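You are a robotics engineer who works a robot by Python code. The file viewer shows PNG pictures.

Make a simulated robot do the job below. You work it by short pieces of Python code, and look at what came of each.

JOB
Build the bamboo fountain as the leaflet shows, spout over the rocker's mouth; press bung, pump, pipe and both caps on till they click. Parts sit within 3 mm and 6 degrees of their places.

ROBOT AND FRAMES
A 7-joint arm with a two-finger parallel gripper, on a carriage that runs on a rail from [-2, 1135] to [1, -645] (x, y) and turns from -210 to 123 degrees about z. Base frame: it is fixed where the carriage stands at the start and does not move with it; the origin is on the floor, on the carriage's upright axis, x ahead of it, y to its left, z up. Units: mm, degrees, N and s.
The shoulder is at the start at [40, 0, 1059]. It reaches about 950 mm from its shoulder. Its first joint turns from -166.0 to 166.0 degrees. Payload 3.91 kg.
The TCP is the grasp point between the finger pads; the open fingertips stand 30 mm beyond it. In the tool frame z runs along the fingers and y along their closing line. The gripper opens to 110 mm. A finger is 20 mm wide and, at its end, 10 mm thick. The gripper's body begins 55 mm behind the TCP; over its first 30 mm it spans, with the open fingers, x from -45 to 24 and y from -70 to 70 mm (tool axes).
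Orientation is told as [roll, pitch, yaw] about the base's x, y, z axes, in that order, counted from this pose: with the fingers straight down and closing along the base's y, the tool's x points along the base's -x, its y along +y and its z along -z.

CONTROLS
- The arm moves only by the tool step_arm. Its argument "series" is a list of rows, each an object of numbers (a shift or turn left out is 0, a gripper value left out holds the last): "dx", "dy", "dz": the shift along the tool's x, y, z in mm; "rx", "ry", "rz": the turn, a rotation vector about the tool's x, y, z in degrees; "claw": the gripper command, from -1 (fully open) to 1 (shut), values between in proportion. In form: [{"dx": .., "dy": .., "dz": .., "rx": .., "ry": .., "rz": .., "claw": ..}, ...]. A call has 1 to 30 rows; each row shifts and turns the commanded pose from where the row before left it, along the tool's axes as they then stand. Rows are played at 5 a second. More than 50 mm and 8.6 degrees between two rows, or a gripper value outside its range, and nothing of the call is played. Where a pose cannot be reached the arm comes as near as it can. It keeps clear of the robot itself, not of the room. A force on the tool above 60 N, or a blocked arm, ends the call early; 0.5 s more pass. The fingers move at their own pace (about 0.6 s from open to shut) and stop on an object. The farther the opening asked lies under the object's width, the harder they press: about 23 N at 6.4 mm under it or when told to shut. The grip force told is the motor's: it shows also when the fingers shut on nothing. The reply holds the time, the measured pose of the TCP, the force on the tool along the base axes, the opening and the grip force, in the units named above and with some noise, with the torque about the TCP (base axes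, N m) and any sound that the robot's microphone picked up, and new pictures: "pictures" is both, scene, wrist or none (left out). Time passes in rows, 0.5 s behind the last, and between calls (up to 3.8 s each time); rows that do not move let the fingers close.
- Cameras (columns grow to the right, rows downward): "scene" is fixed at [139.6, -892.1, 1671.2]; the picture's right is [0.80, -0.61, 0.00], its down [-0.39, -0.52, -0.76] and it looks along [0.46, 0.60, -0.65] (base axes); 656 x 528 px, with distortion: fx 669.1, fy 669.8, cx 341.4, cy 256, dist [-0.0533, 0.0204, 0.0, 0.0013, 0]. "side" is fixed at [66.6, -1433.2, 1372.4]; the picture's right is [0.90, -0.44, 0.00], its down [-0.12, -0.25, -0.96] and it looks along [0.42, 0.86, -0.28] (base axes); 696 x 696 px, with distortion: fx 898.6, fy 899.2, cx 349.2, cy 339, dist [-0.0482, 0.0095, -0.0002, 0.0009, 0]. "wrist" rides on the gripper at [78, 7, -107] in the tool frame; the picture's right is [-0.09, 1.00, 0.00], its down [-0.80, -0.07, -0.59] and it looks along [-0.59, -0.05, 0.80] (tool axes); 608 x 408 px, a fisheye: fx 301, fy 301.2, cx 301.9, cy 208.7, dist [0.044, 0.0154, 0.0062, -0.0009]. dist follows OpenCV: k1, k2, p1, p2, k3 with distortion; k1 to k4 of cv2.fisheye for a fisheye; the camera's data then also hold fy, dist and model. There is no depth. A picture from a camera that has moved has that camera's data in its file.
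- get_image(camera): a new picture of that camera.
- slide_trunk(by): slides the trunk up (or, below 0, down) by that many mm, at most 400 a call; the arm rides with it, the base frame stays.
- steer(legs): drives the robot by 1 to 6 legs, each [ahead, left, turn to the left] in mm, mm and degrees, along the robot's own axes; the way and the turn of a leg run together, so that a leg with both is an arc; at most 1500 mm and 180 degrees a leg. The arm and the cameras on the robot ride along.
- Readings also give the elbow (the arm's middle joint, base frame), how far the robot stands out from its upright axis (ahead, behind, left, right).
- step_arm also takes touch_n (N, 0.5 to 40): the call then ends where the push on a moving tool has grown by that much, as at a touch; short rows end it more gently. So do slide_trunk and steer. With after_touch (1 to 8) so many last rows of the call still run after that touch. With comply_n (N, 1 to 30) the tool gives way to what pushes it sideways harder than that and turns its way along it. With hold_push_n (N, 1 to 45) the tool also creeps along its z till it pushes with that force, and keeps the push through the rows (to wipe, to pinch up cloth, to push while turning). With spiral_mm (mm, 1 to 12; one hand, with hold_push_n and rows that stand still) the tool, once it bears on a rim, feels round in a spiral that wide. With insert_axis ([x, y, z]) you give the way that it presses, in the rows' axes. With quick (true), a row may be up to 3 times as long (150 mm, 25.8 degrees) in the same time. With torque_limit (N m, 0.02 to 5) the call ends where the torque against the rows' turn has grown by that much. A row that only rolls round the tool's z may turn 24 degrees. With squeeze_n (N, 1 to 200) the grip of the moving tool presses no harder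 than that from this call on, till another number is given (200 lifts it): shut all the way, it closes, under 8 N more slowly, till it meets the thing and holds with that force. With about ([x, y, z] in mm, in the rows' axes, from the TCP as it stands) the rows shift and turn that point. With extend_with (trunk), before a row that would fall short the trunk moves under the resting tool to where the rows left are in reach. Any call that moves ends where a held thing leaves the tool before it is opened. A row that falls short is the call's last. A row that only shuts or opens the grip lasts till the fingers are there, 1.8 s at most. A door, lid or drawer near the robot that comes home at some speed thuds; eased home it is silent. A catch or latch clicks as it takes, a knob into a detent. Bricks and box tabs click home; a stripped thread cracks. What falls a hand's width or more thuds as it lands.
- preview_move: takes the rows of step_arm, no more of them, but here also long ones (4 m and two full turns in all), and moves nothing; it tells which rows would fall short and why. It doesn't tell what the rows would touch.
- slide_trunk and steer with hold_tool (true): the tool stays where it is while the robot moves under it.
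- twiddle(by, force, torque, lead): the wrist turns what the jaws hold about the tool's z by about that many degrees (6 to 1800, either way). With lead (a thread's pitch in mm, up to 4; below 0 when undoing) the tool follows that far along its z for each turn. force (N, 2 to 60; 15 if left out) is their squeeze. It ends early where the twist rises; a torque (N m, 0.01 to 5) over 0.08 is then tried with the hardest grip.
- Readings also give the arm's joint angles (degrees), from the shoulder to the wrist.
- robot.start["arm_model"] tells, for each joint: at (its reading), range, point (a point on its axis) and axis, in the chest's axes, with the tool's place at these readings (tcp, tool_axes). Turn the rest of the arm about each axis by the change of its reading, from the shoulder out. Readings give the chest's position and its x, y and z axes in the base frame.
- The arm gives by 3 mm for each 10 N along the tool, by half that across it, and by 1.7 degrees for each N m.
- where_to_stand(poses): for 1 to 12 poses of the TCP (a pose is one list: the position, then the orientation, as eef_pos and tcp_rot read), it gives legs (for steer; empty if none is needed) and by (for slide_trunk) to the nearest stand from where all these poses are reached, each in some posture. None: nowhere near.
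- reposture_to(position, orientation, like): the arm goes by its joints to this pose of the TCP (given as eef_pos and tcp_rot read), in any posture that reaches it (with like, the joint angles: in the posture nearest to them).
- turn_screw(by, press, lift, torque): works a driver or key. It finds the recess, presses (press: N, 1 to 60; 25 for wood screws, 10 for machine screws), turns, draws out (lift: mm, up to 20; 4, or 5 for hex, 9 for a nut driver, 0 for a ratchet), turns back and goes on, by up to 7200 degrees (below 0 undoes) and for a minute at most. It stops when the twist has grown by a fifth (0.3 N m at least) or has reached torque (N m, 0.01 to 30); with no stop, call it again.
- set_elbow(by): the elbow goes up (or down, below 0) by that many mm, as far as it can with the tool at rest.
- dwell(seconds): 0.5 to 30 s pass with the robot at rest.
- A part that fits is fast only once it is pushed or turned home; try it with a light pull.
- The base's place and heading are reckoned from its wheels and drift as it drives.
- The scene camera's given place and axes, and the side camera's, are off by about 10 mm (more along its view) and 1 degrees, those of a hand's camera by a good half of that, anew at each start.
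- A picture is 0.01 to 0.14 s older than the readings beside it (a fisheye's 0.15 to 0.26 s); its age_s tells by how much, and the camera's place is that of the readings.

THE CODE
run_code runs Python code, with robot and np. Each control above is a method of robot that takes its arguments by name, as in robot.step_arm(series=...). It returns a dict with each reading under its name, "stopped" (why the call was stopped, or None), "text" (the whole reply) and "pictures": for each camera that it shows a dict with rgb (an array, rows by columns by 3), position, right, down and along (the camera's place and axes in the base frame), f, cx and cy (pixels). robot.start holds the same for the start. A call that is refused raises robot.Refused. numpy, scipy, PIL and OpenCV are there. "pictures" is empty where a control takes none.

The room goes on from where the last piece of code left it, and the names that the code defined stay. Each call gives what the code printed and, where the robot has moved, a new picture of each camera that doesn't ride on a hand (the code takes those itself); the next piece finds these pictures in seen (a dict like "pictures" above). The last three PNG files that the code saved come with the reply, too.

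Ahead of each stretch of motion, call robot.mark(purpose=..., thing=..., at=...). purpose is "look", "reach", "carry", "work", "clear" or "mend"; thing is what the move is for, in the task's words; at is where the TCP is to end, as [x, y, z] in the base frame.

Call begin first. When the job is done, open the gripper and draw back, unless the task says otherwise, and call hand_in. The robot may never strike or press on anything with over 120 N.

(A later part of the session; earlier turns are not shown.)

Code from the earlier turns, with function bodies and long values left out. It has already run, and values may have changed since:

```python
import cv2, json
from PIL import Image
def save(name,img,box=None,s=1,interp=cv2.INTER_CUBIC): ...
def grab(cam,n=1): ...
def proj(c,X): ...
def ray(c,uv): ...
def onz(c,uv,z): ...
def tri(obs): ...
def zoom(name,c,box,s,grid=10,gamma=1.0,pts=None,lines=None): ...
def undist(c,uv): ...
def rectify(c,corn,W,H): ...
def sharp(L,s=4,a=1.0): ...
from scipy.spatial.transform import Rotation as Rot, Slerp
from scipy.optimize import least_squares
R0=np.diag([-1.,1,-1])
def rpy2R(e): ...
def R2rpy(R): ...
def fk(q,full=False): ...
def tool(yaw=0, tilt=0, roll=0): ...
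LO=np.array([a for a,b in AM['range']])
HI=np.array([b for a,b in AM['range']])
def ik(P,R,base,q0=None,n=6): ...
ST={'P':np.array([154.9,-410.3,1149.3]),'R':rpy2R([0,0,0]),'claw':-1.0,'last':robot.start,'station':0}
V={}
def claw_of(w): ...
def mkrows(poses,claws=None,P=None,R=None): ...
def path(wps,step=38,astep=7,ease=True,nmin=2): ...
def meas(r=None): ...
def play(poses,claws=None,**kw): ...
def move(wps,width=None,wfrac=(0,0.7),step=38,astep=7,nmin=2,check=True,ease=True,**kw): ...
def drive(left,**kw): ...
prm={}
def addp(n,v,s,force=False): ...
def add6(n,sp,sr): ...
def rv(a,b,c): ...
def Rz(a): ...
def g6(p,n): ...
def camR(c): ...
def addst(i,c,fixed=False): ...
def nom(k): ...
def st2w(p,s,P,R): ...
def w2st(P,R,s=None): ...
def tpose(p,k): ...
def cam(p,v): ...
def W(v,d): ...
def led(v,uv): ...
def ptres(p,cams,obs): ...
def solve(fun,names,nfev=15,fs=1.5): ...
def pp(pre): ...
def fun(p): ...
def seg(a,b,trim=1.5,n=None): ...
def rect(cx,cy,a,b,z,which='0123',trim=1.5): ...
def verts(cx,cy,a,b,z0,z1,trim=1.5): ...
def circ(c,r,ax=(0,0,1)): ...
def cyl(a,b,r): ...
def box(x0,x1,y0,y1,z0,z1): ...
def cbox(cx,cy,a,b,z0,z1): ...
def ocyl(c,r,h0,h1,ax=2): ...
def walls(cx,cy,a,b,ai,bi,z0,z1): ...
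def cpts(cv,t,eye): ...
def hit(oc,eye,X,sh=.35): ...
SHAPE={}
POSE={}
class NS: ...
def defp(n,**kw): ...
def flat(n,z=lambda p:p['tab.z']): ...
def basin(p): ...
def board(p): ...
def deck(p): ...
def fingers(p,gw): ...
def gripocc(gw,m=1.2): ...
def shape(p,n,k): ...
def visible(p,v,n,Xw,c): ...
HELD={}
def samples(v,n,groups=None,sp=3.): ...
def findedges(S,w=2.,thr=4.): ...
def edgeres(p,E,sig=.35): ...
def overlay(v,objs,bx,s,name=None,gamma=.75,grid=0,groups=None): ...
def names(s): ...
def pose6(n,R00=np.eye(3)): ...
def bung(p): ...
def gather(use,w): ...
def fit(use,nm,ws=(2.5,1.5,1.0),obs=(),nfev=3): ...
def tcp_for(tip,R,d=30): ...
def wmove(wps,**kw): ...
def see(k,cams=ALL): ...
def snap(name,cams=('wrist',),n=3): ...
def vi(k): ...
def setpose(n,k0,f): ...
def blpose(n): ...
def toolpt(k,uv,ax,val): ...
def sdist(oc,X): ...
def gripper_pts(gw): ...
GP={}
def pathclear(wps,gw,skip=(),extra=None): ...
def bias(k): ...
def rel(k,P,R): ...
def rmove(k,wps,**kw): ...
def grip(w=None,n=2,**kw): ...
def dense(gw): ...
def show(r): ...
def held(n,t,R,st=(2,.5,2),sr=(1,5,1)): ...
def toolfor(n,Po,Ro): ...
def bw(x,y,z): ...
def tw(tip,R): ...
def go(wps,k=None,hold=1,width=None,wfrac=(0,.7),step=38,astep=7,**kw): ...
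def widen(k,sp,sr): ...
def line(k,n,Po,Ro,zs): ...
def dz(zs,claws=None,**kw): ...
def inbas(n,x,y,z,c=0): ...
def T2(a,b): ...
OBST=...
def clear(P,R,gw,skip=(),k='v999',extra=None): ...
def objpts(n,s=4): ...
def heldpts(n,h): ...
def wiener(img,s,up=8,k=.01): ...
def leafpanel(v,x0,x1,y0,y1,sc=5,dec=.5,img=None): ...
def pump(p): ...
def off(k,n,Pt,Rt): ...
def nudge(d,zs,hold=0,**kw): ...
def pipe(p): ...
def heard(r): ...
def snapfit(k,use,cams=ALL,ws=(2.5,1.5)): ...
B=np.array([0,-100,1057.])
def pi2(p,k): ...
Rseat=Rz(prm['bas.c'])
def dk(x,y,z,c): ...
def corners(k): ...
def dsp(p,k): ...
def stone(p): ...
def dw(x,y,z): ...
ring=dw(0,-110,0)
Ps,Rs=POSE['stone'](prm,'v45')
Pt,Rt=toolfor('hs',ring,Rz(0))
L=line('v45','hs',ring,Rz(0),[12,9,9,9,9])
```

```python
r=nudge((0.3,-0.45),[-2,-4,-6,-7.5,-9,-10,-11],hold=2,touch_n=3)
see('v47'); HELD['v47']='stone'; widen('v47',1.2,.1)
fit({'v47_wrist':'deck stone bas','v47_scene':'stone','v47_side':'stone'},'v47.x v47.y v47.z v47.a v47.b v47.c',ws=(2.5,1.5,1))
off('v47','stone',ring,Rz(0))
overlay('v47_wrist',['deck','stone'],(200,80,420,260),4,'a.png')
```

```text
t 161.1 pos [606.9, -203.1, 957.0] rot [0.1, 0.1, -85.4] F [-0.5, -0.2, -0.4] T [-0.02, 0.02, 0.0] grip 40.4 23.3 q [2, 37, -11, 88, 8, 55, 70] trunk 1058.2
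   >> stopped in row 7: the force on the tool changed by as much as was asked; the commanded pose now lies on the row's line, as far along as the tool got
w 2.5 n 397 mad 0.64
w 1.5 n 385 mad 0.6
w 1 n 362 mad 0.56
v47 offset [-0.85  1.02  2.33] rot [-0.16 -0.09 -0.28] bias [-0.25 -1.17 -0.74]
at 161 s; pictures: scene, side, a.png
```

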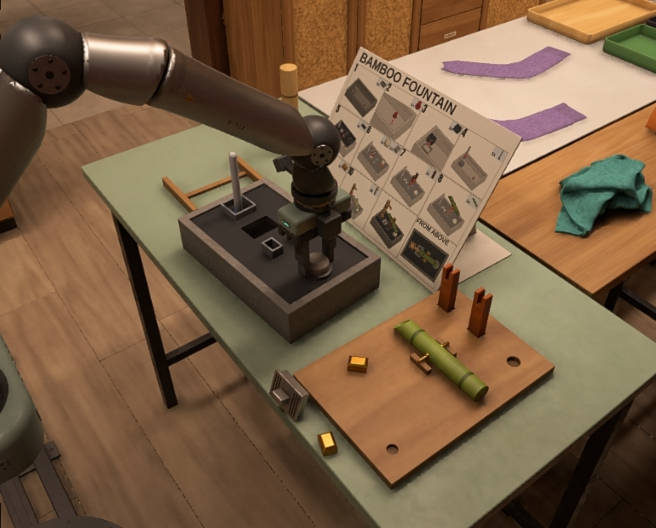

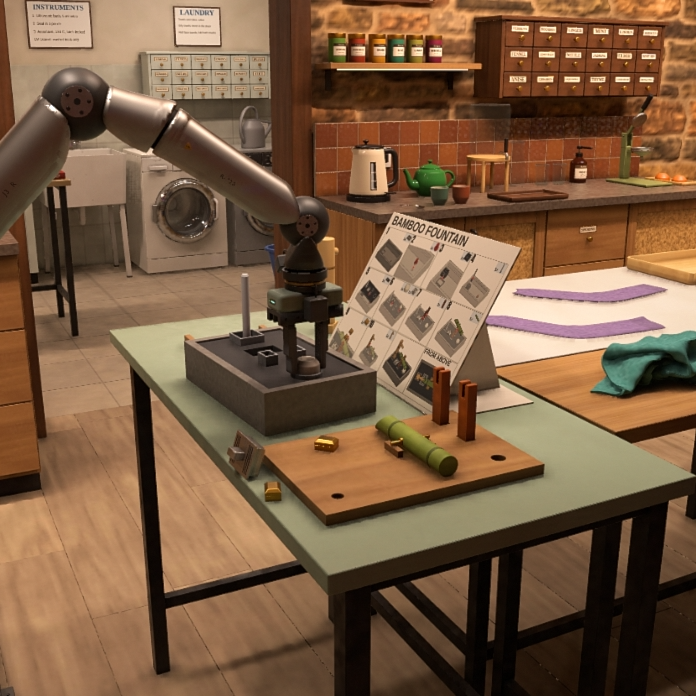

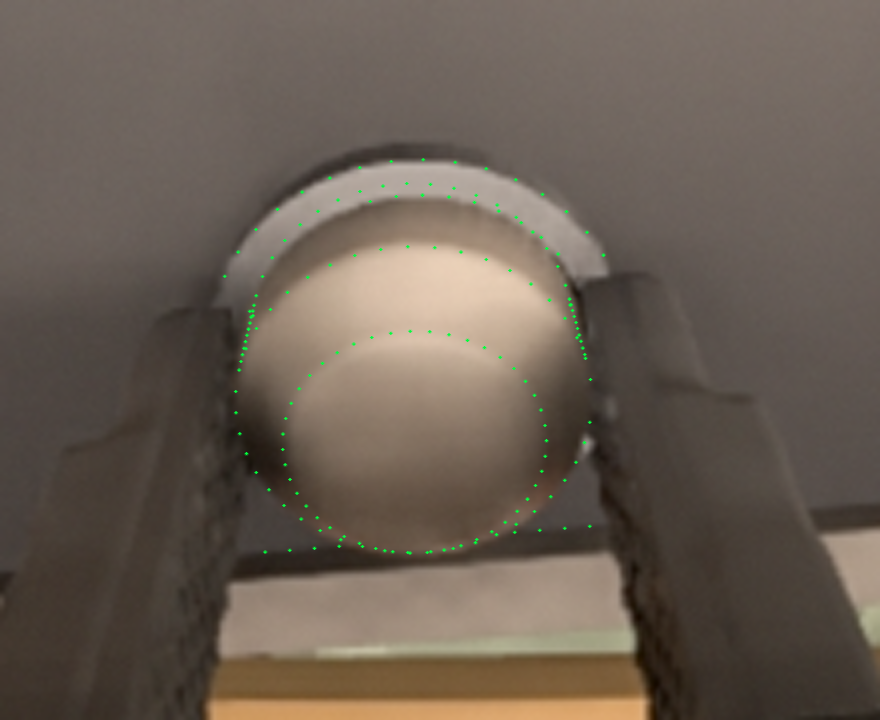

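```python
r=dz([-1.5,-1.5])
robot.mark(purpose='clear',thing='stone',at=[607,-204,1030])
r=grip(58,2)
r=dz([12,40,70],[claw_of(58)]*3)
defp('stn',x=(0,1.0),y=(0,1.0))
setpose('stone',48,lambda p,k:(dw(p['stn.x'],-110+p['stn.y'],0),Rz(0)))
S=seen
a=zoom(None,S['scene'],(255,355,325,435),10,10,.7); b=zoom(None,S['side'],(215,420,285,500),10,10,.7)
Image.fromarray(np.hstack([a,b])).save('a.png')
print([k for k in V if k.endswith('wrist')])
for k in V:
    if k.endswith('wrist'):
        c=cam(prm,k); uv=proj(c,np.array([[440,-357,872.]]))[0]
        P,R=tpose(prm,k[:-6])
        if 0<uv[0]<608 and 0<uv[1]<408: print(k,uv.round(),np.linalg.norm(c['position']-[440,-357,872]).round() if isinstance(c,dict) and 'position' in c else '')
```

```text
t 161.6 pos [606.9, -203.1, 956.9] rot [0.1, 0.0, -85.4] F [0.2, 0.0, 2.8] T [-0.02, -0.06, 0.01] grip 40.4 23.5 q [2, 37, -11, 88, 8, 55, 70] trunk 1058.2
   err [0.  0.  1.4] [-0.1  -0.01  0.  ]
t 162.4 pos [605.7, -203.5, 953.7] rot [0.1, 0.0, -85.4] F [-0.27, 0.02, 0.8] T [0.0, -0.03, 0.0] grip 57.5 0.1 q [2, 38, -11, 88, 8, 55, 70] trunk 1058.2
   err [-1.2 -0.4 -1.8] [-0.1  -0.01  0.  ]
t 163.5 pos [605.9, -202.3, 1025.5] rot [0.1, 0.0, -85.4] F [-0.5, -0.3, 0.4] T [0.02, 0.01, 0.0] grip 57.5 0.0 q [2, 33, -12, 84, 7, 63, 70] trunk 1058.2
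   err [-1.   0.8  0. ] [-0.1  -0.01  0.  ]
['v0_wrist', 'v1_wrist', 'v2_wrist', 'v3_wrist', 'v4_wrist', 'v5_wrist', 'v6_wrist', 'v7_wrist', 'v8_wrist', 'v9_wrist', 'v10_wrist', 'v11_wrist', 'v12_wrist', 'v13_wrist', 'v14_wrist', 'v15_wrist', 'v16_wrist', 'v17_wrist', 'v18_wrist', 'v19_wrist', 'v20_wrist', 'v21_wrist', 'v22_wrist', 'v23_wrist', 'v24_wrist', 'v25_wrist', 'v26_wrist', 'v27_wrist', 'v28_wrist', 'v29_wrist', 'v30_wrist', 'v31_wrist', 'v32_wrist', 'v33_wrist', 'v34_wrist', 'v35_wrist', 'v36_wrist', 'v37_wrist', 'v38_wrist', 'v39_wrist', 'v40_wrist', 'v41_wrist', 'v42_wrist', 'v43_wrist', 'v44_wrist', 'v45_wrist', 'v46_wrist', 'v47_wrist']
v0_wrist [348. 242.] 521.0
v1_wrist [288.  91.] 380.0
v13_wrist [ 4. 78.] 300.0
v14_wrist [ 3. 78.] 299.0
v17_wrist [503. 204.] 268.0
v37_wrist [197. 248.] 478.0
v38_wrist [176. 319.] 404.0
v39_wrist [175. 321.] 402.0
v40_wrist [171. 325.] 398.0
v41_wrist [173. 327.] 398.0
v42_wrist [173. 328.] 398.0
v43_wrist [169. 345.] 390.0
v44_wrist [ 51. 234.] 304.0
v45_wrist [144. 270.] 340.0
v46_wrist [144. 275.] 339.0
v47_wrist [141. 280.] 334.0
at 163 s; pictures: scene, side, a.png
```

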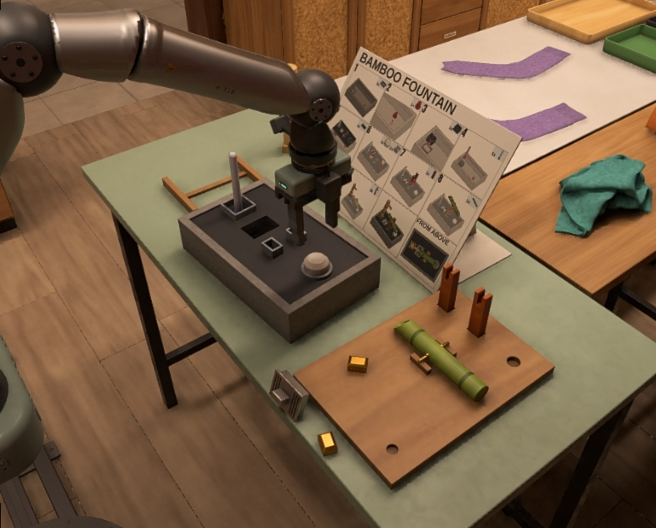

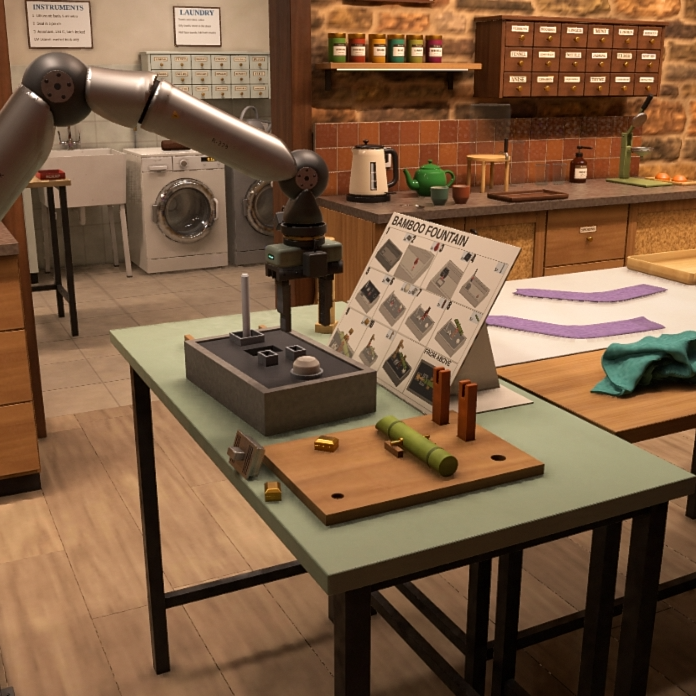

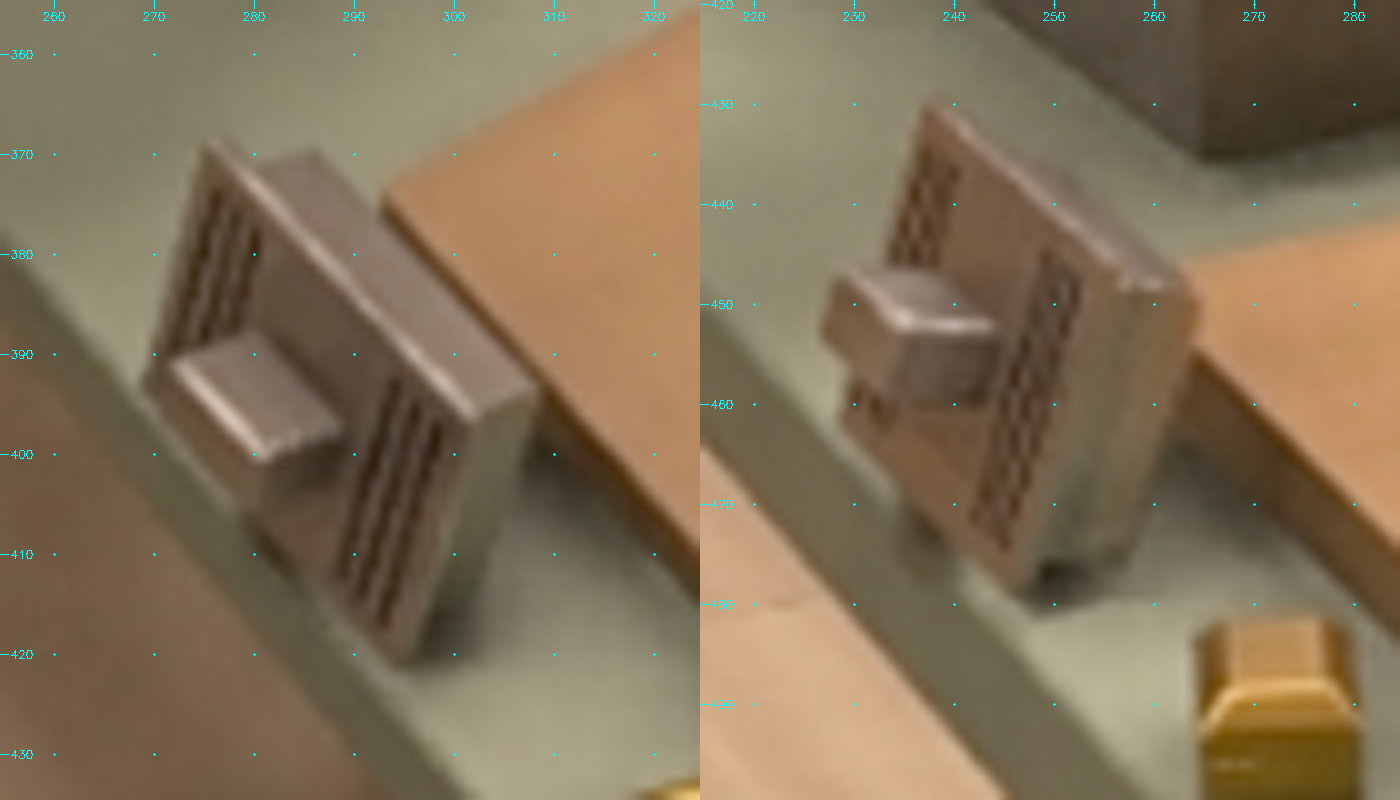

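```python
see('v48')
ims=[]
for k in ['v1_wrist','v17_wrist','v44_wrist','v46_wrist','v48_wrist','v0_wrist']:
    u,v=proj(cam(prm,k),np.array([[440,-357,872.]]))[0].round().astype(int)
    u=int(np.clip(u,45,608-45)); v=int(np.clip(v,45,408-45))
    ims.append(zoom(None,V[k],(u-45,v-45,u+45,v+45),5,10,.7))
Image.fromarray(np.vstack([np.hstack(ims[:3]),np.hstack(ims[3:])])).save('a.png')
```

```text
at 163 s; pictures: a.png
```

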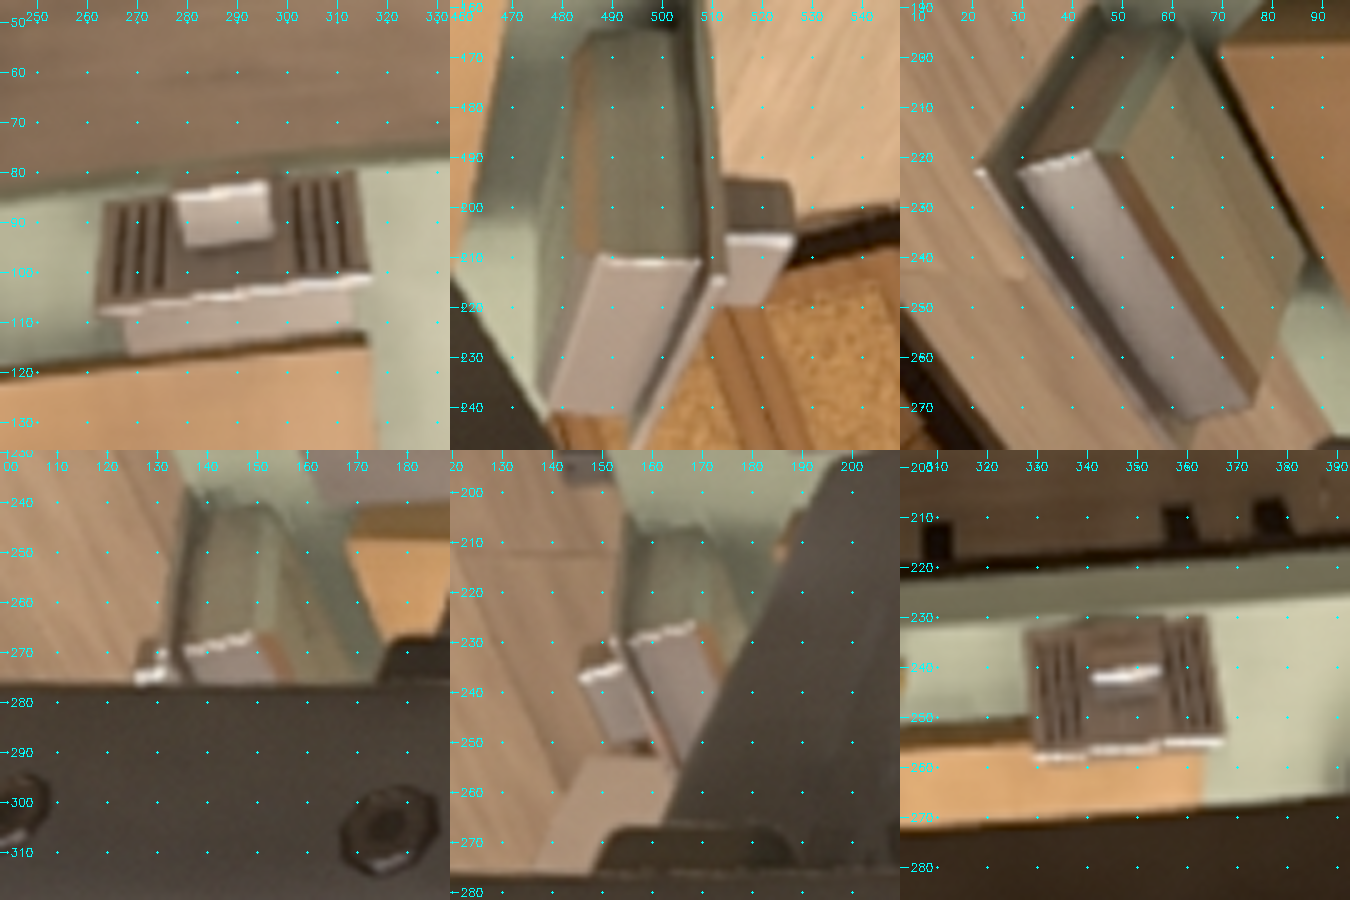

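```python
defp('gr',a=(32,2),b=(23.5,2),ft=(2.5,1),pa=(28,1.5),pb=(20,1.5),pd=(15,3),ch=(3.5,1.5),cw=(2,1.5),ha=(12,1.5),hb=(6,1.5),hh=(18,3))
def grs(p):
    o=NS(p,'gr'); C={}
    C['ft']=rect(0,0,o.a,o.b,o.ft); C['fb']=rect(0,0,o.a,o.b,0)
    C['pv']=verts(0,0,o.pa,o.pb,-o.pd,0); C['pe']=rect(0,0,o.pa,o.pb,-o.pd); C['pb']=rect(0,0,o.pa-o.cw,o.pb-o.cw,-o.pd-o.ch)
    C['ht']=rect(0,0,o.ha,o.hb,o.hh); C['hv']=verts(0,0,o.ha,o.hb,o.ft,o.hh); C['hb']=rect(0,0,o.ha,o.hb,o.ft)
    return C,[cbox(0,0,o.a,o.b,0,o.ft),cbox(0,0,o.pa,o.pb,-o.pd,0),cbox(0,0,o.pa-o.cw,o.pb-o.cw,-o.pd-o.ch,0),cbox(0,0,o.ha,o.hb,0,o.hh)]
SHAPE['gr']=grs
s17,c17=np.sin(np.radians(17)),np.cos(np.radians(17))
Rg0=np.array([[0,-1,0],[s17,0,c17],[-c17,0,s17]]).T
defp('g0',x=(443.5,5),y=(-357,5),z=(871,3),a=(0,2),b=(0,6),c=(2,5))
POSE['gr']=pose6('g0',Rg0)
OBST.pop('grate',None)
def sheet(obj,keys,ctr,name,half=45,s=5,ncol=4,gamma=.7,objs=None):
    ims=[]
    for k in keys:
        c=cam(prm,k); H,W=c['rgb'].shape[:2]
        u,v=proj(c,np.array([ctr],float))[0].round().astype(int)
        u=int(np.clip(u,half,W-half)); v=int(np.clip(v,half,H-half))
        im=overlay(k,objs or [obj],(u-half,v-half,u+half,v+half),s,None,gamma) if obj else zoom(None,V[k],(u-half,v-half,u+half,v+half),s,10,gamma)
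        cv2.putText(im,k,(5,im.shape[0]-8),0,.5,(255,255,0),1); ims.append(im)
    while len(ims)%ncol: ims.append(np.zeros_like(ims[0]))
    Image.fromarray(np.vstack([np.hstack(ims[i:i+ncol]) for i in range(0,len(ims),ncol)])).save(name)
GK=['v1_wrist','v17_wrist','v44_wrist','v46_wrist','v48_wrist','v0_wrist','v48_scene','v48_side']
sheet('gr',GK,(443,-357,872),'a.png',half=40)
```

```text
at 163 s; pictures: a.png
```

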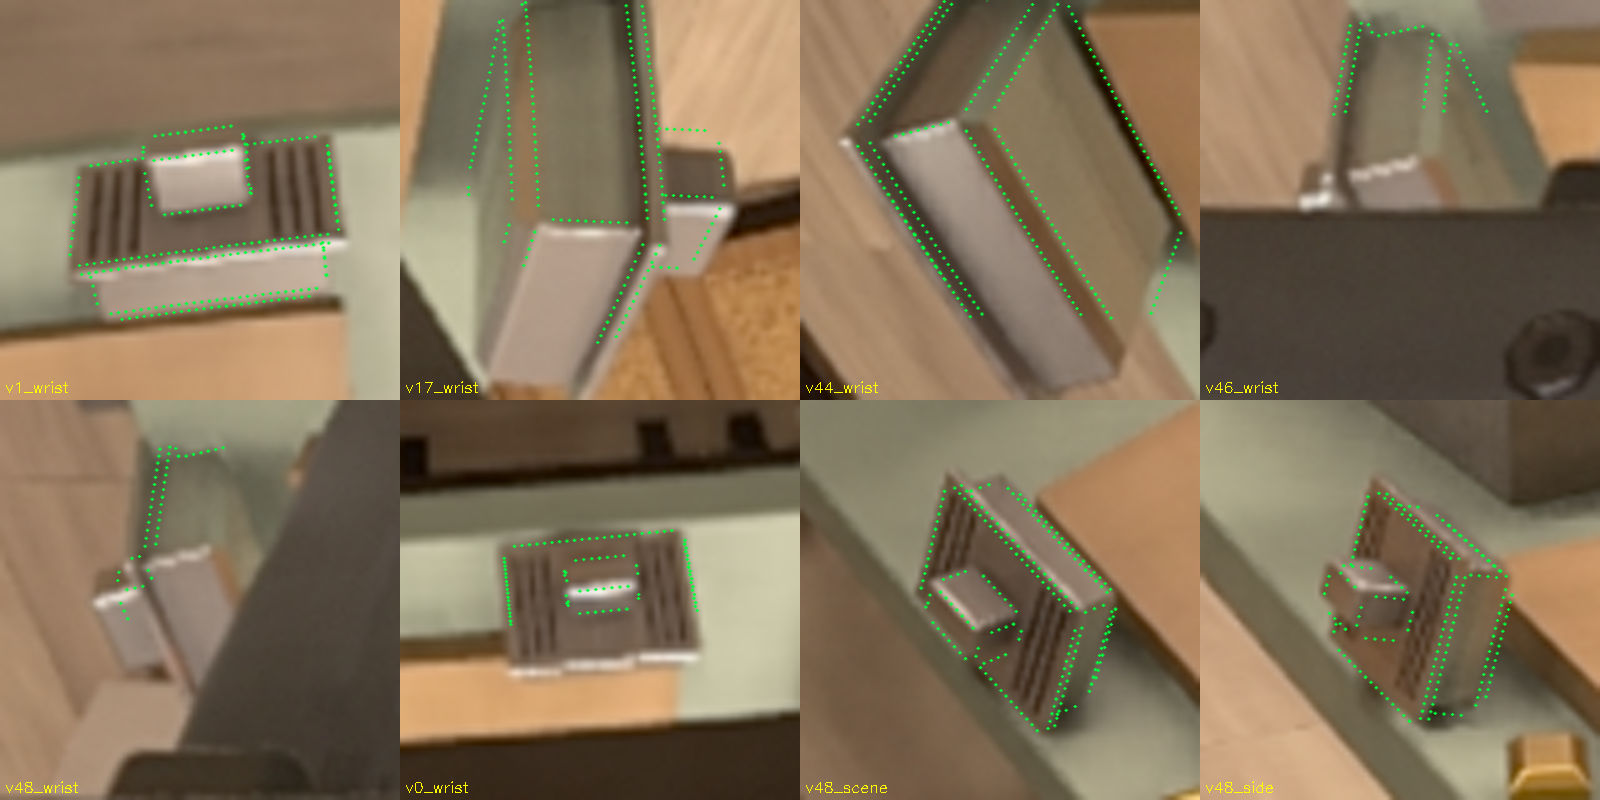

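```python
widen('v48',1.2,.1)
fit({'v48_wrist':'deck stone bas'},'v48.x v48.y v48.z v48.a v48.b v48.c stn',ws=(2.5,1.5,1)); pp('stn')
prm['g0.z']+=1.5; prm['gr.hh']=19.5; prm['gr.b']=24.5
use={k:'gr' for k in ['v1_wrist','v17_wrist','v44_wrist','v46_wrist','v0_wrist','v48_scene','v48_side','v0_scene','v0_side']}
fit(use,'g0',ws=(2.5,2))
fit(use,'g0 gr',ws=(2,1.5,1,1))
pp('g0 gr')
sheet('gr',GK,(443,-357,872),'a.png',half=40)
```

```text
w 2.5 n 298 mad 0.9
w 1.5 n 276 mad 0.6
w 1 n 245 mad 0.5
stn x=0.44(0.14) y=0.24(0.12)
w 2.5 n 802 mad 1.2
w 2 n 800 mad 1.14
w 2 n 802 mad 0.73
w 1.5 n 779 mad 0.69
w 1 n 745 mad 0.6
w 1 n 743 mad 0.6
g0 x=443.44(0.06) y=-356.47(0.05) z=872.95(0.05) a=0.32(0.11) b=0.93(0.10) c=1.68(0.08)
gr a=32.70(0.07) b=24.31(0.07) ft=2.38(0.07) pa=28.43(0.08) pb=20.21(0.07) pd=15.83(0.08) ch=2.39(0.09) cw=3.22(0.10) ha=11.38(0.10) hb=5.23(0.08) hh=19.11(0.11)
at 163 s; pictures: a.png
```

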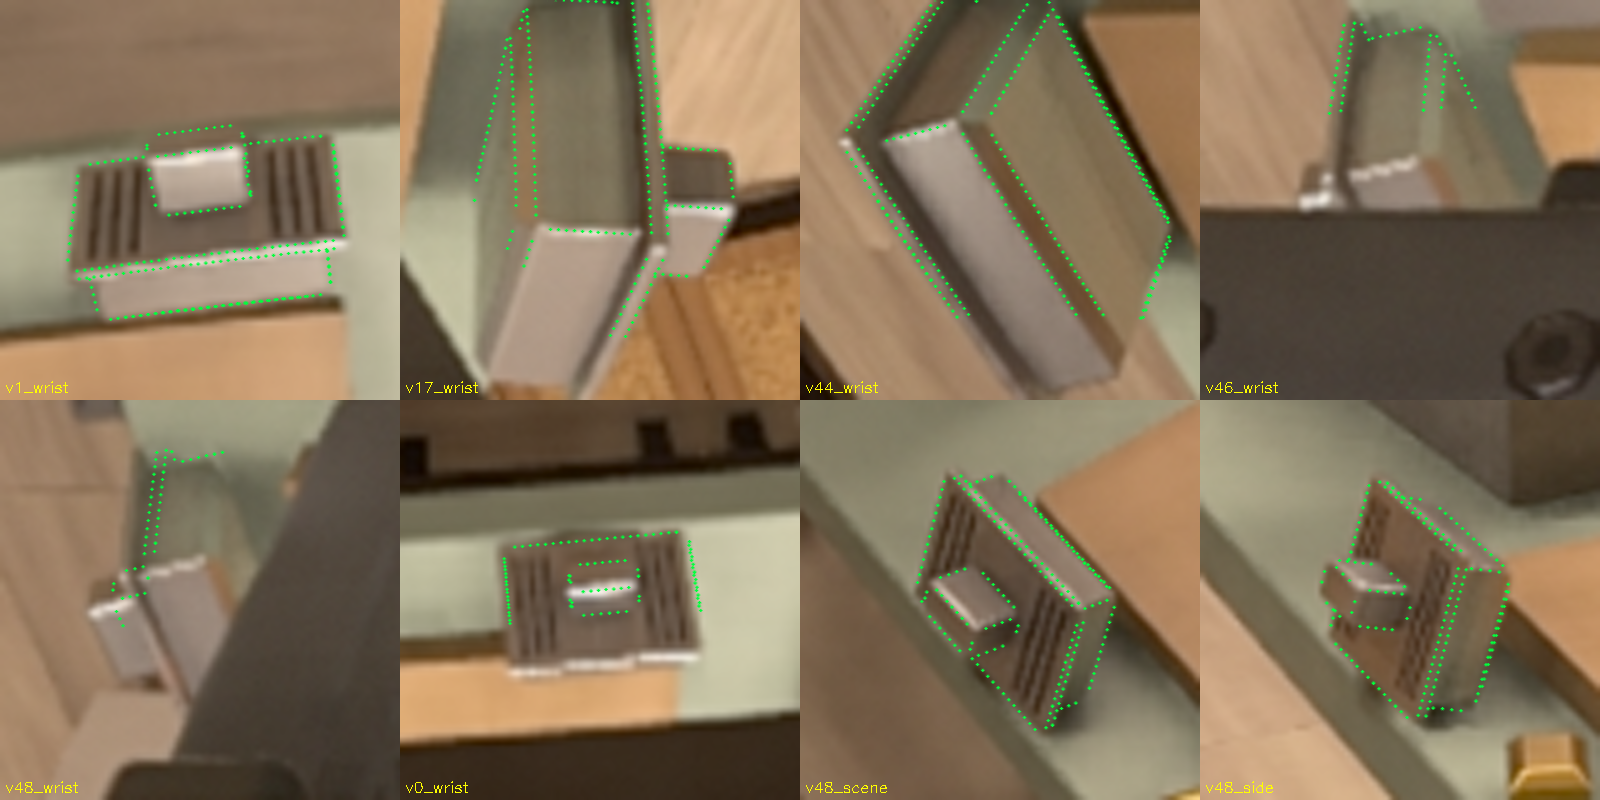

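```python
print([(j['range']) for j in robot.start['arm_model']['joints']] if 'joints' in robot.start['arm_model'] else robot.start['arm_model'].keys())
dl=np.radians(22)
tz=np.array([0,-np.sin(dl),-np.cos(dl)]); ty=np.array([-1.,0,0]); Rrel=np.array([np.cross(ty,tz),ty,tz]).T
tipg=np.array([0,0,14.])+6*tz; tcpg=tipg-30*tz
Pg,Rg=POSE['gr'](prm,'v48')
Pk,Rk=Pg+Rg@tcpg,Rg@Rrel; print(Pk,R2rpy(Rk),R2rpy(tool(1.7,50)))
gh=dw(0,prm['deck.gy'],0)
for yaw in (0,180):
    Ro=Rseat@Rz(yaw); Pp,Rp=gh+Ro@tcpg,Ro@Rrel; print(yaw,Pp,R2rpy(Rp),Rp[:,0].round(2))
print(R2rpy(tool(-85,-22)))
print(list(GP.keys()))
pre=Pk-45*Rk[:,2]
P0,R0_=tpose(prm,'v48')
wp=[(np.array([450,-320,1010.]),tool(-25,32)),(pre,Rk)]
print(pathclear([(P0,R0_)]+wp,50) if False else '')
```

```text
dict_keys(['at', 'range', 'point', 'axis', 'slides', 'tcp', 'tool_axes'])
[ 411.74 -357.51  892.66] [  0.52 -50.07   1.28] [  0.  -50.    1.7]
0 [592.68 -41.17 952.7 ] [ 0.   22.   95.05] [ 0.08 -0.92  0.37]
180 [594.26 -59.08 952.7 ] [  0.    22.   -84.95] [-0.08  0.92  0.37]
[  0.  22. -85.]
[20, 40, 15, 30, 62, 50, 64, 46, 78, 38, 52, 14, 24, 25, 92, 75, 88, 56, 41]

at 163 s; pictures: none, as the robot has not moved
```

```python
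print(LO,HI)
wp=[(np.array([450,-320,1005.]),tool(-25,32)),(pre,Rk)]
print(pathclear(wp,50))
print(clear(Pk,Rk,40), clear(Pk,Rk,24,skip=('gr',)))
Ro=Rseat@Rz(180); print(clear(gh+Ro@tcpg,Ro@Rrel,38,skip=('gr',)))
print(ik(pre,Rk,B,q0=[2,33,-12,84,7,63,70]), ik(Pk,Rk,B,q0=[2,33,-12,84,7,63,70]), ik(gh+Ro@tcpg,Ro@Rrel,B,q0=[2,33,-12,84,7,63,70]))
poses=path([rel('v48',p,R) for p,R in wp+[(Pk,Rk)]]); print(len(poses)); print(robot.preview_move(series=mkrows(poses))['text'])
```

```text
[-164.  -84. -147.    2. -164. -115. -172.] [164. 118. 147. 147. 164. 115. 172.]
{'gr': 35.3}
{'table': 16.1, 'brd': 38.0, 'gr': 2.3} {'table': 16.2, 'brd': 38.2}
{'deck': 4.7, 'pipe': 34.9}
(np.float64(0.0), array([ 90.,  29.,  38., 141., -67., -28.,   9.])) (np.float64(0.0), array([ 49.,  30.,  -2., 137., -63., -44.,  16.])) (np.float64(0.0), array([ 4., 37.,  0., 92., 26., 58., 66.]))
18
every row is in reach
at 163 s; pictures: scene, side
```

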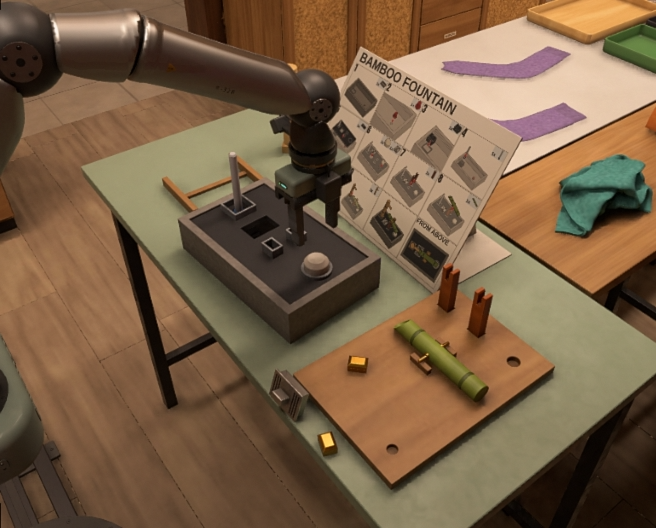

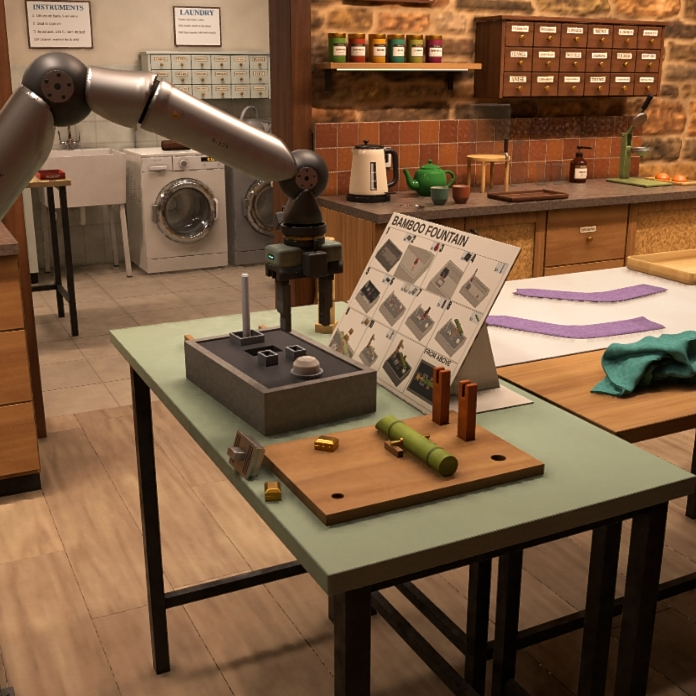

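```python
def jpath(wps,q0=None,pr=True):
    q=np.array(ST['last']['joint_angles'] if q0 is None and 'joint_angles' in ST['last'] else q0,float)
    out=[]
    for P,R in path([w2st(p,R) for p,R in wps]):
        def f(x):
            p,r=fk(x); return np.r_[p+B-P,200*Rot.from_matrix(r@R.T).as_rotvec(),0.02*(x-q)]
        s=least_squares(f,np.clip(q,LO+.1,HI-.1),bounds=(LO,HI),max_nfev=40); q=s.x; out.append(q)
        if pr: print(q.round(0),round(np.linalg.norm(s.fun[:6]),1))
    return out
print([k for k in ST['last'].keys()])
_=jpath(wp+[(Pk,Rk)],q0=[2,33,-12,84,7,63,70])
```

```text
['stopped', 'text', 'clock', 'eef_pos', 'tcp_rot', 'contact_force', 'ft_torque', 'grip_width', 'grip_force', 'joint angles', 'elbow', "joints allow a turn about the tool's z of", 'trunk travel left (down, up)', 'robot x, y, heading', 'stands out', 'chest position', 'chest axes', 'pictures']
[  2.  32. -12.  86.   6.  62.  68.] 0.0
[  3.  29. -12.  90.   4.  58.  63.] 0.0
[  4.  26. -12.  95.   1.  53.  58.] 0.0
[  4.  24. -12. 100.  -1.  48.  53.] 0.0
[  6.  21. -11. 105.  -3.  42.  47.] 0.0
[  7.  18. -11. 110.  -5.  37.  42.] 0.0
[  9.  16. -11. 115.  -6.  31.  35.] 0.0
[ 12.  13. -10. 119.  -7.  25.  28.] 0.0
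[ 16.  12.  -8. 123.  -6.  20.  19.] 0.0
[ 23.  10.  -3. 127.  -2.  14.   7.] 0.0
[ 37.   9.   8. 131.   6.   9. -10.] 0.0
[ 79.  12.  48. 135.   7.   3. -22.] 0.0
[ 99.  20.  64. 138.  -1.  -3. -27.] 0.0
[107.  30.  67. 140.  -9.  -7. -33.] 0.0
[111.  39.  67. 141. -17.  -9. -39.] 0.0
[112.  47.  65. 141. -23. -10. -44.] 0.0
[105.  48.  60. 138. -22. -13. -44.] 0.0
[101.  49.  58. 137. -21. -14. -45.] 0.0
at 163 s; pictures: none, as the robot has not moved
```

```python
robot.mark(purpose='reach',thing='grate',at=list(Pk.round()))
r=go(wp,None,hold=3,width=44)
see('v49'); widen('v49',1.5,.2)
sheet('gr',['v49_wrist','v49_scene','v49_side'],(443,-357,872),'a.png',half=70,s=4,ncol=3,objs=['gr','fin'])
Image.fromarray(V['v49_wrist']['rgb']).save('b.png')
```

```text
t 168.1 pos [379.0, -359.7, 920.5] rot [0.0, -50.0, 1.8] F [0.11, -0.27, 0.17] T [0.02, -0.01, -0.01] grip 43.4 0.2 q [114, 50, 68, 141, 2, -10, -70] trunk 1058.0
   err [ 1.3  0.1 -0.9] [-0.33  0.06  0.14]
Traceback (most recent call last):
  File "code97", line 6, in <module>
    Image.fromarray(V['v49_wrist']['rgb']).save('b.png')
    ~~~~~~~~~~~~~~~^^^^^^^^^^^^^^^^^^^^^^^
TypeError: Cannot handle this data type: (1, 1, 3), <f4
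at 168 s; pictures: scene, side, a.png
```

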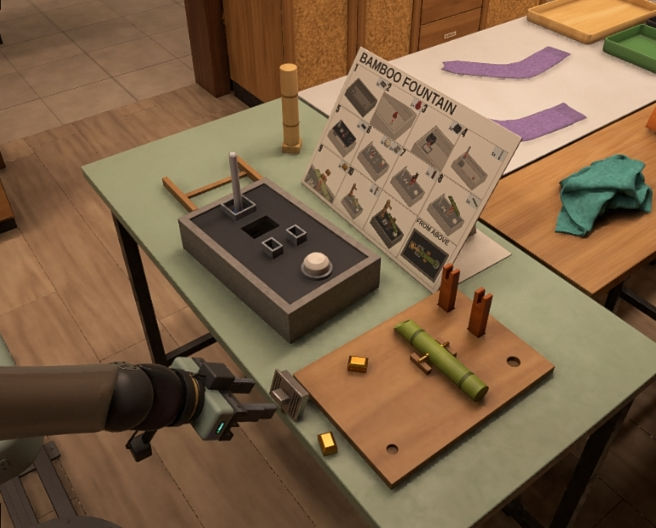

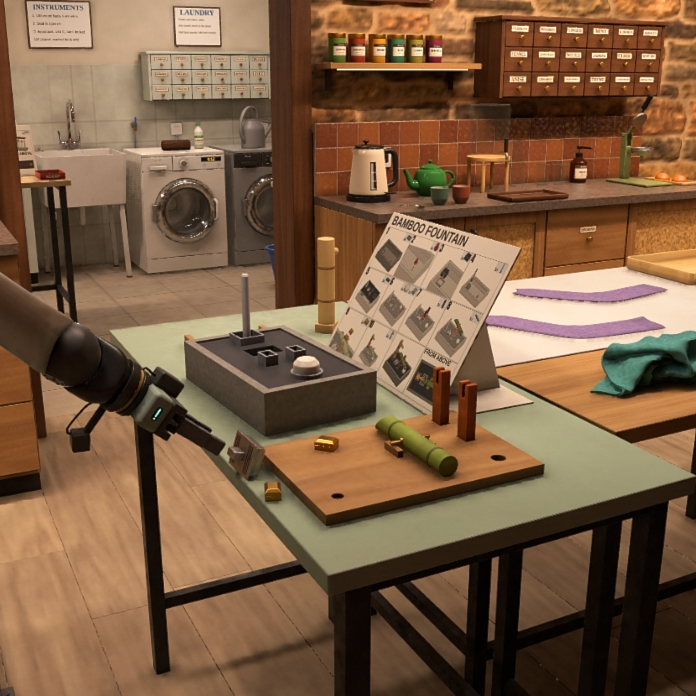

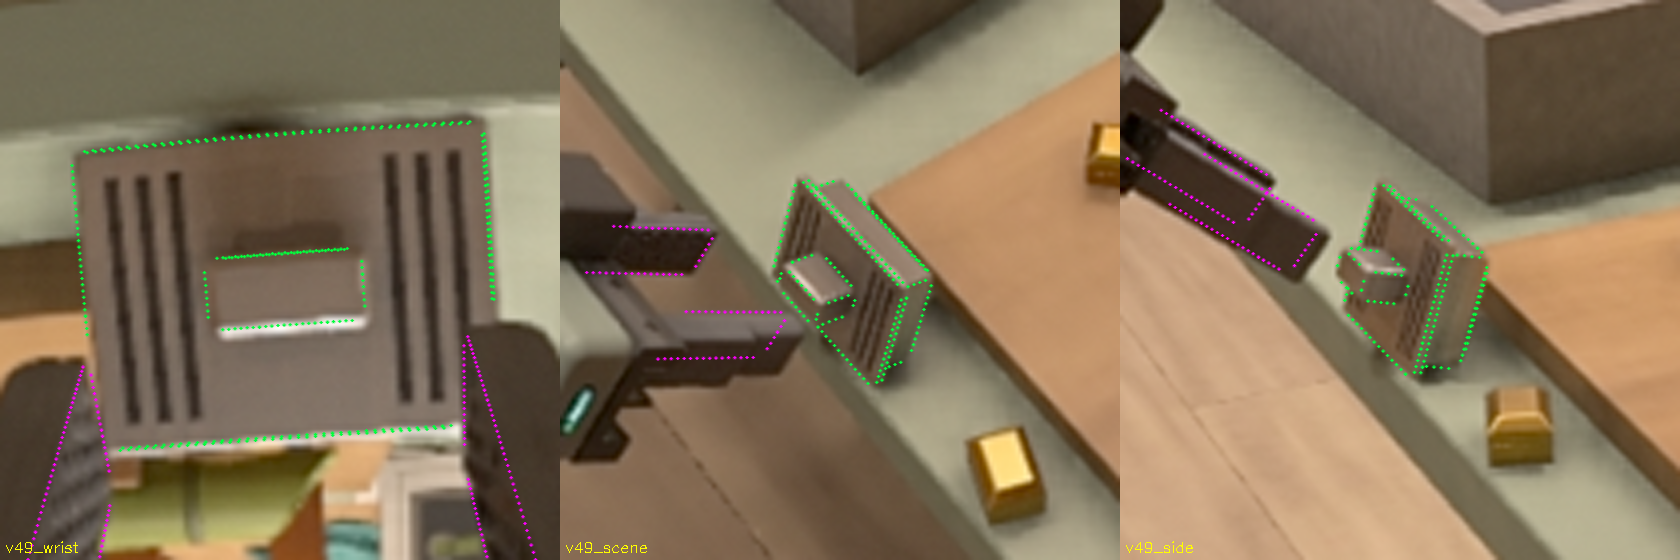

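```python
fit({'v49_wrist':'gr:ft,ht','v49_scene':'fin','v49_side':'fin'},'v49.x v49.y v49.z v49.a v49.b v49.c',ws=(2.5,1.5,1)); pp('v49'); print(bias('v49')[0])
sheet('gr',['v49_wrist','v49_scene','v49_side'],(443,-357,872),'a.png',half=70,s=4,ncol=3,objs=['gr','fin'])
zoom('b.png',V['v49_wrist'],(0,0,608,408),2,0,.8)
```

```text
w 2.5 n 120 mad 0.48
w 1.5 n 119 mad 0.44
w 1 n 114 mad 0.43
v49 x=0.65(0.25) y=-0.63(0.23) z=-0.02(0.17) a=0.26(0.13) b=-0.12(0.15) c=-0.12(0.17)
[ 1.85 -1.15 -1.09]
at 168 s; pictures: a.png, b.png
```

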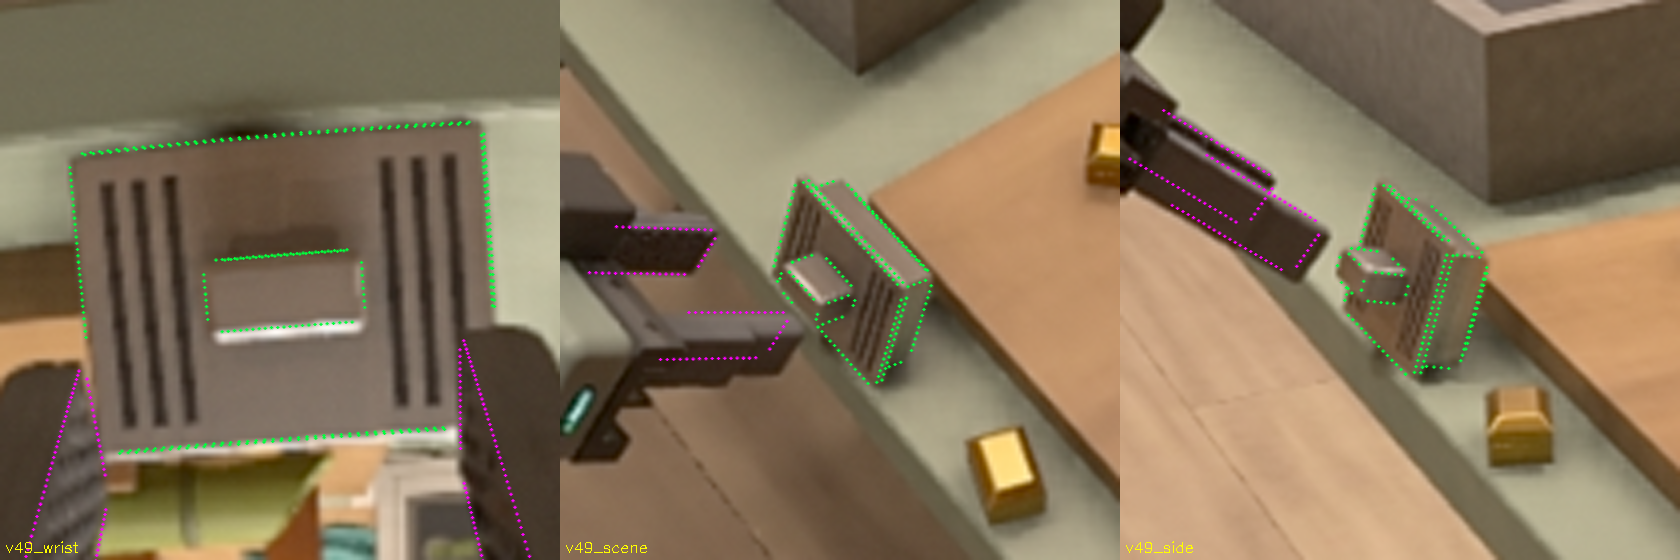

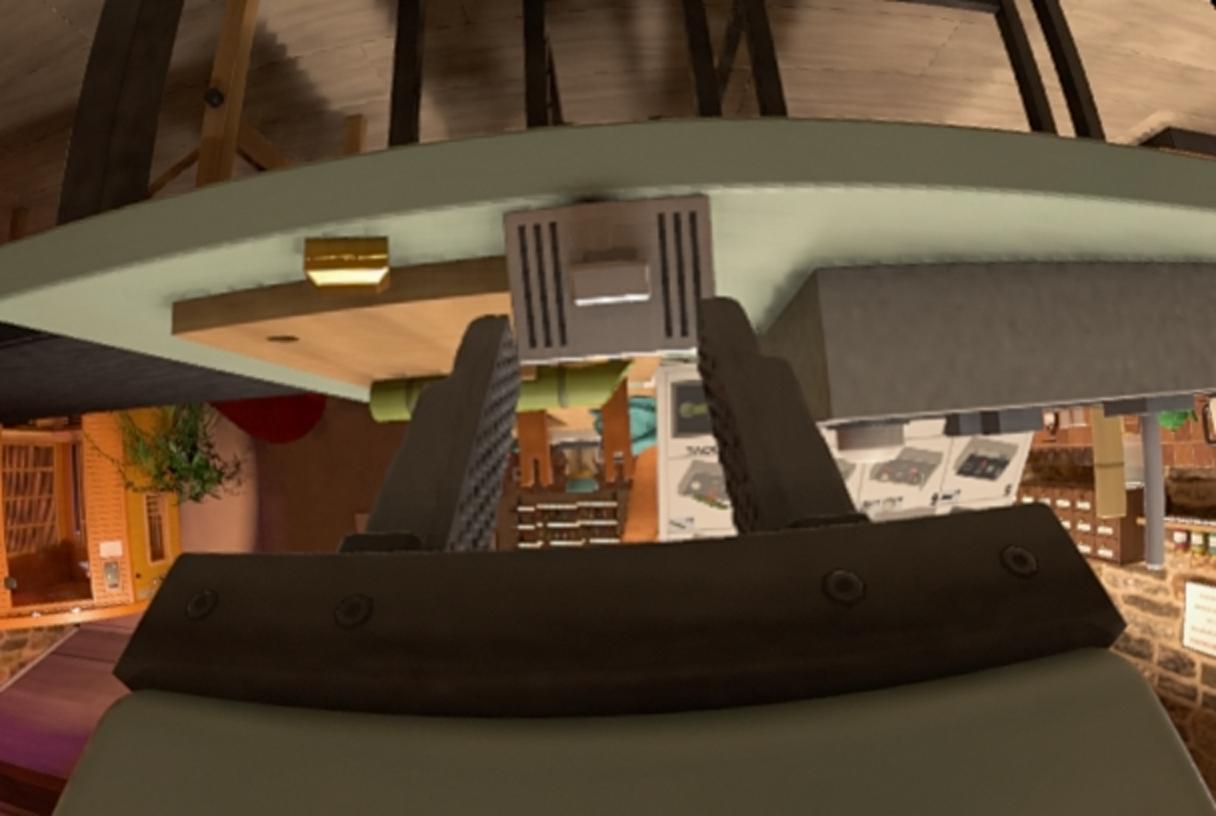

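```python
r=go([(Pk,Rk)],'v49',hold=1,step=14,width=34,touch_n=4)
if not r['stopped']:
    r=grip(None,2)
    robot.dwell(0.5) if False else None
    see('v50'); widen('v50',1.5,.2)
    sheet('gr',['v50_wrist','v50_scene','v50_side'],(443,-357,872),'a.png',half=70,s=4,ncol=3,objs=['gr','fin'])
```

```text
t 170.4 pos [410.5, -358.6, 893.2] rot [0.0, -50.0, 1.8] F [-0.1, 1.3, -1.1] T [0.01, -0.03, 0.01] grip 33.5 0.0 q [105, 54, 63, 138, 2, -14, -70] trunk 1058.0
   err [ 0.2 -1.1 -0.4] [-0.46  0.05  0.06]
t 171.2 pos [410.6, -358.5, 893.3] rot [0.7, -49.9, 1.3] F [-0.28, 0.26, 0.25] T [-0.03, 0.02, -0.06] grip 23.3 23.2 q [105, 54, 63, 138, 2, -14, -70] trunk 1058.0
   err [ 0.3 -1.  -0.3] [-0.01  0.16  0.1 ]
at 171 s; pictures: scene, side, a.png
```

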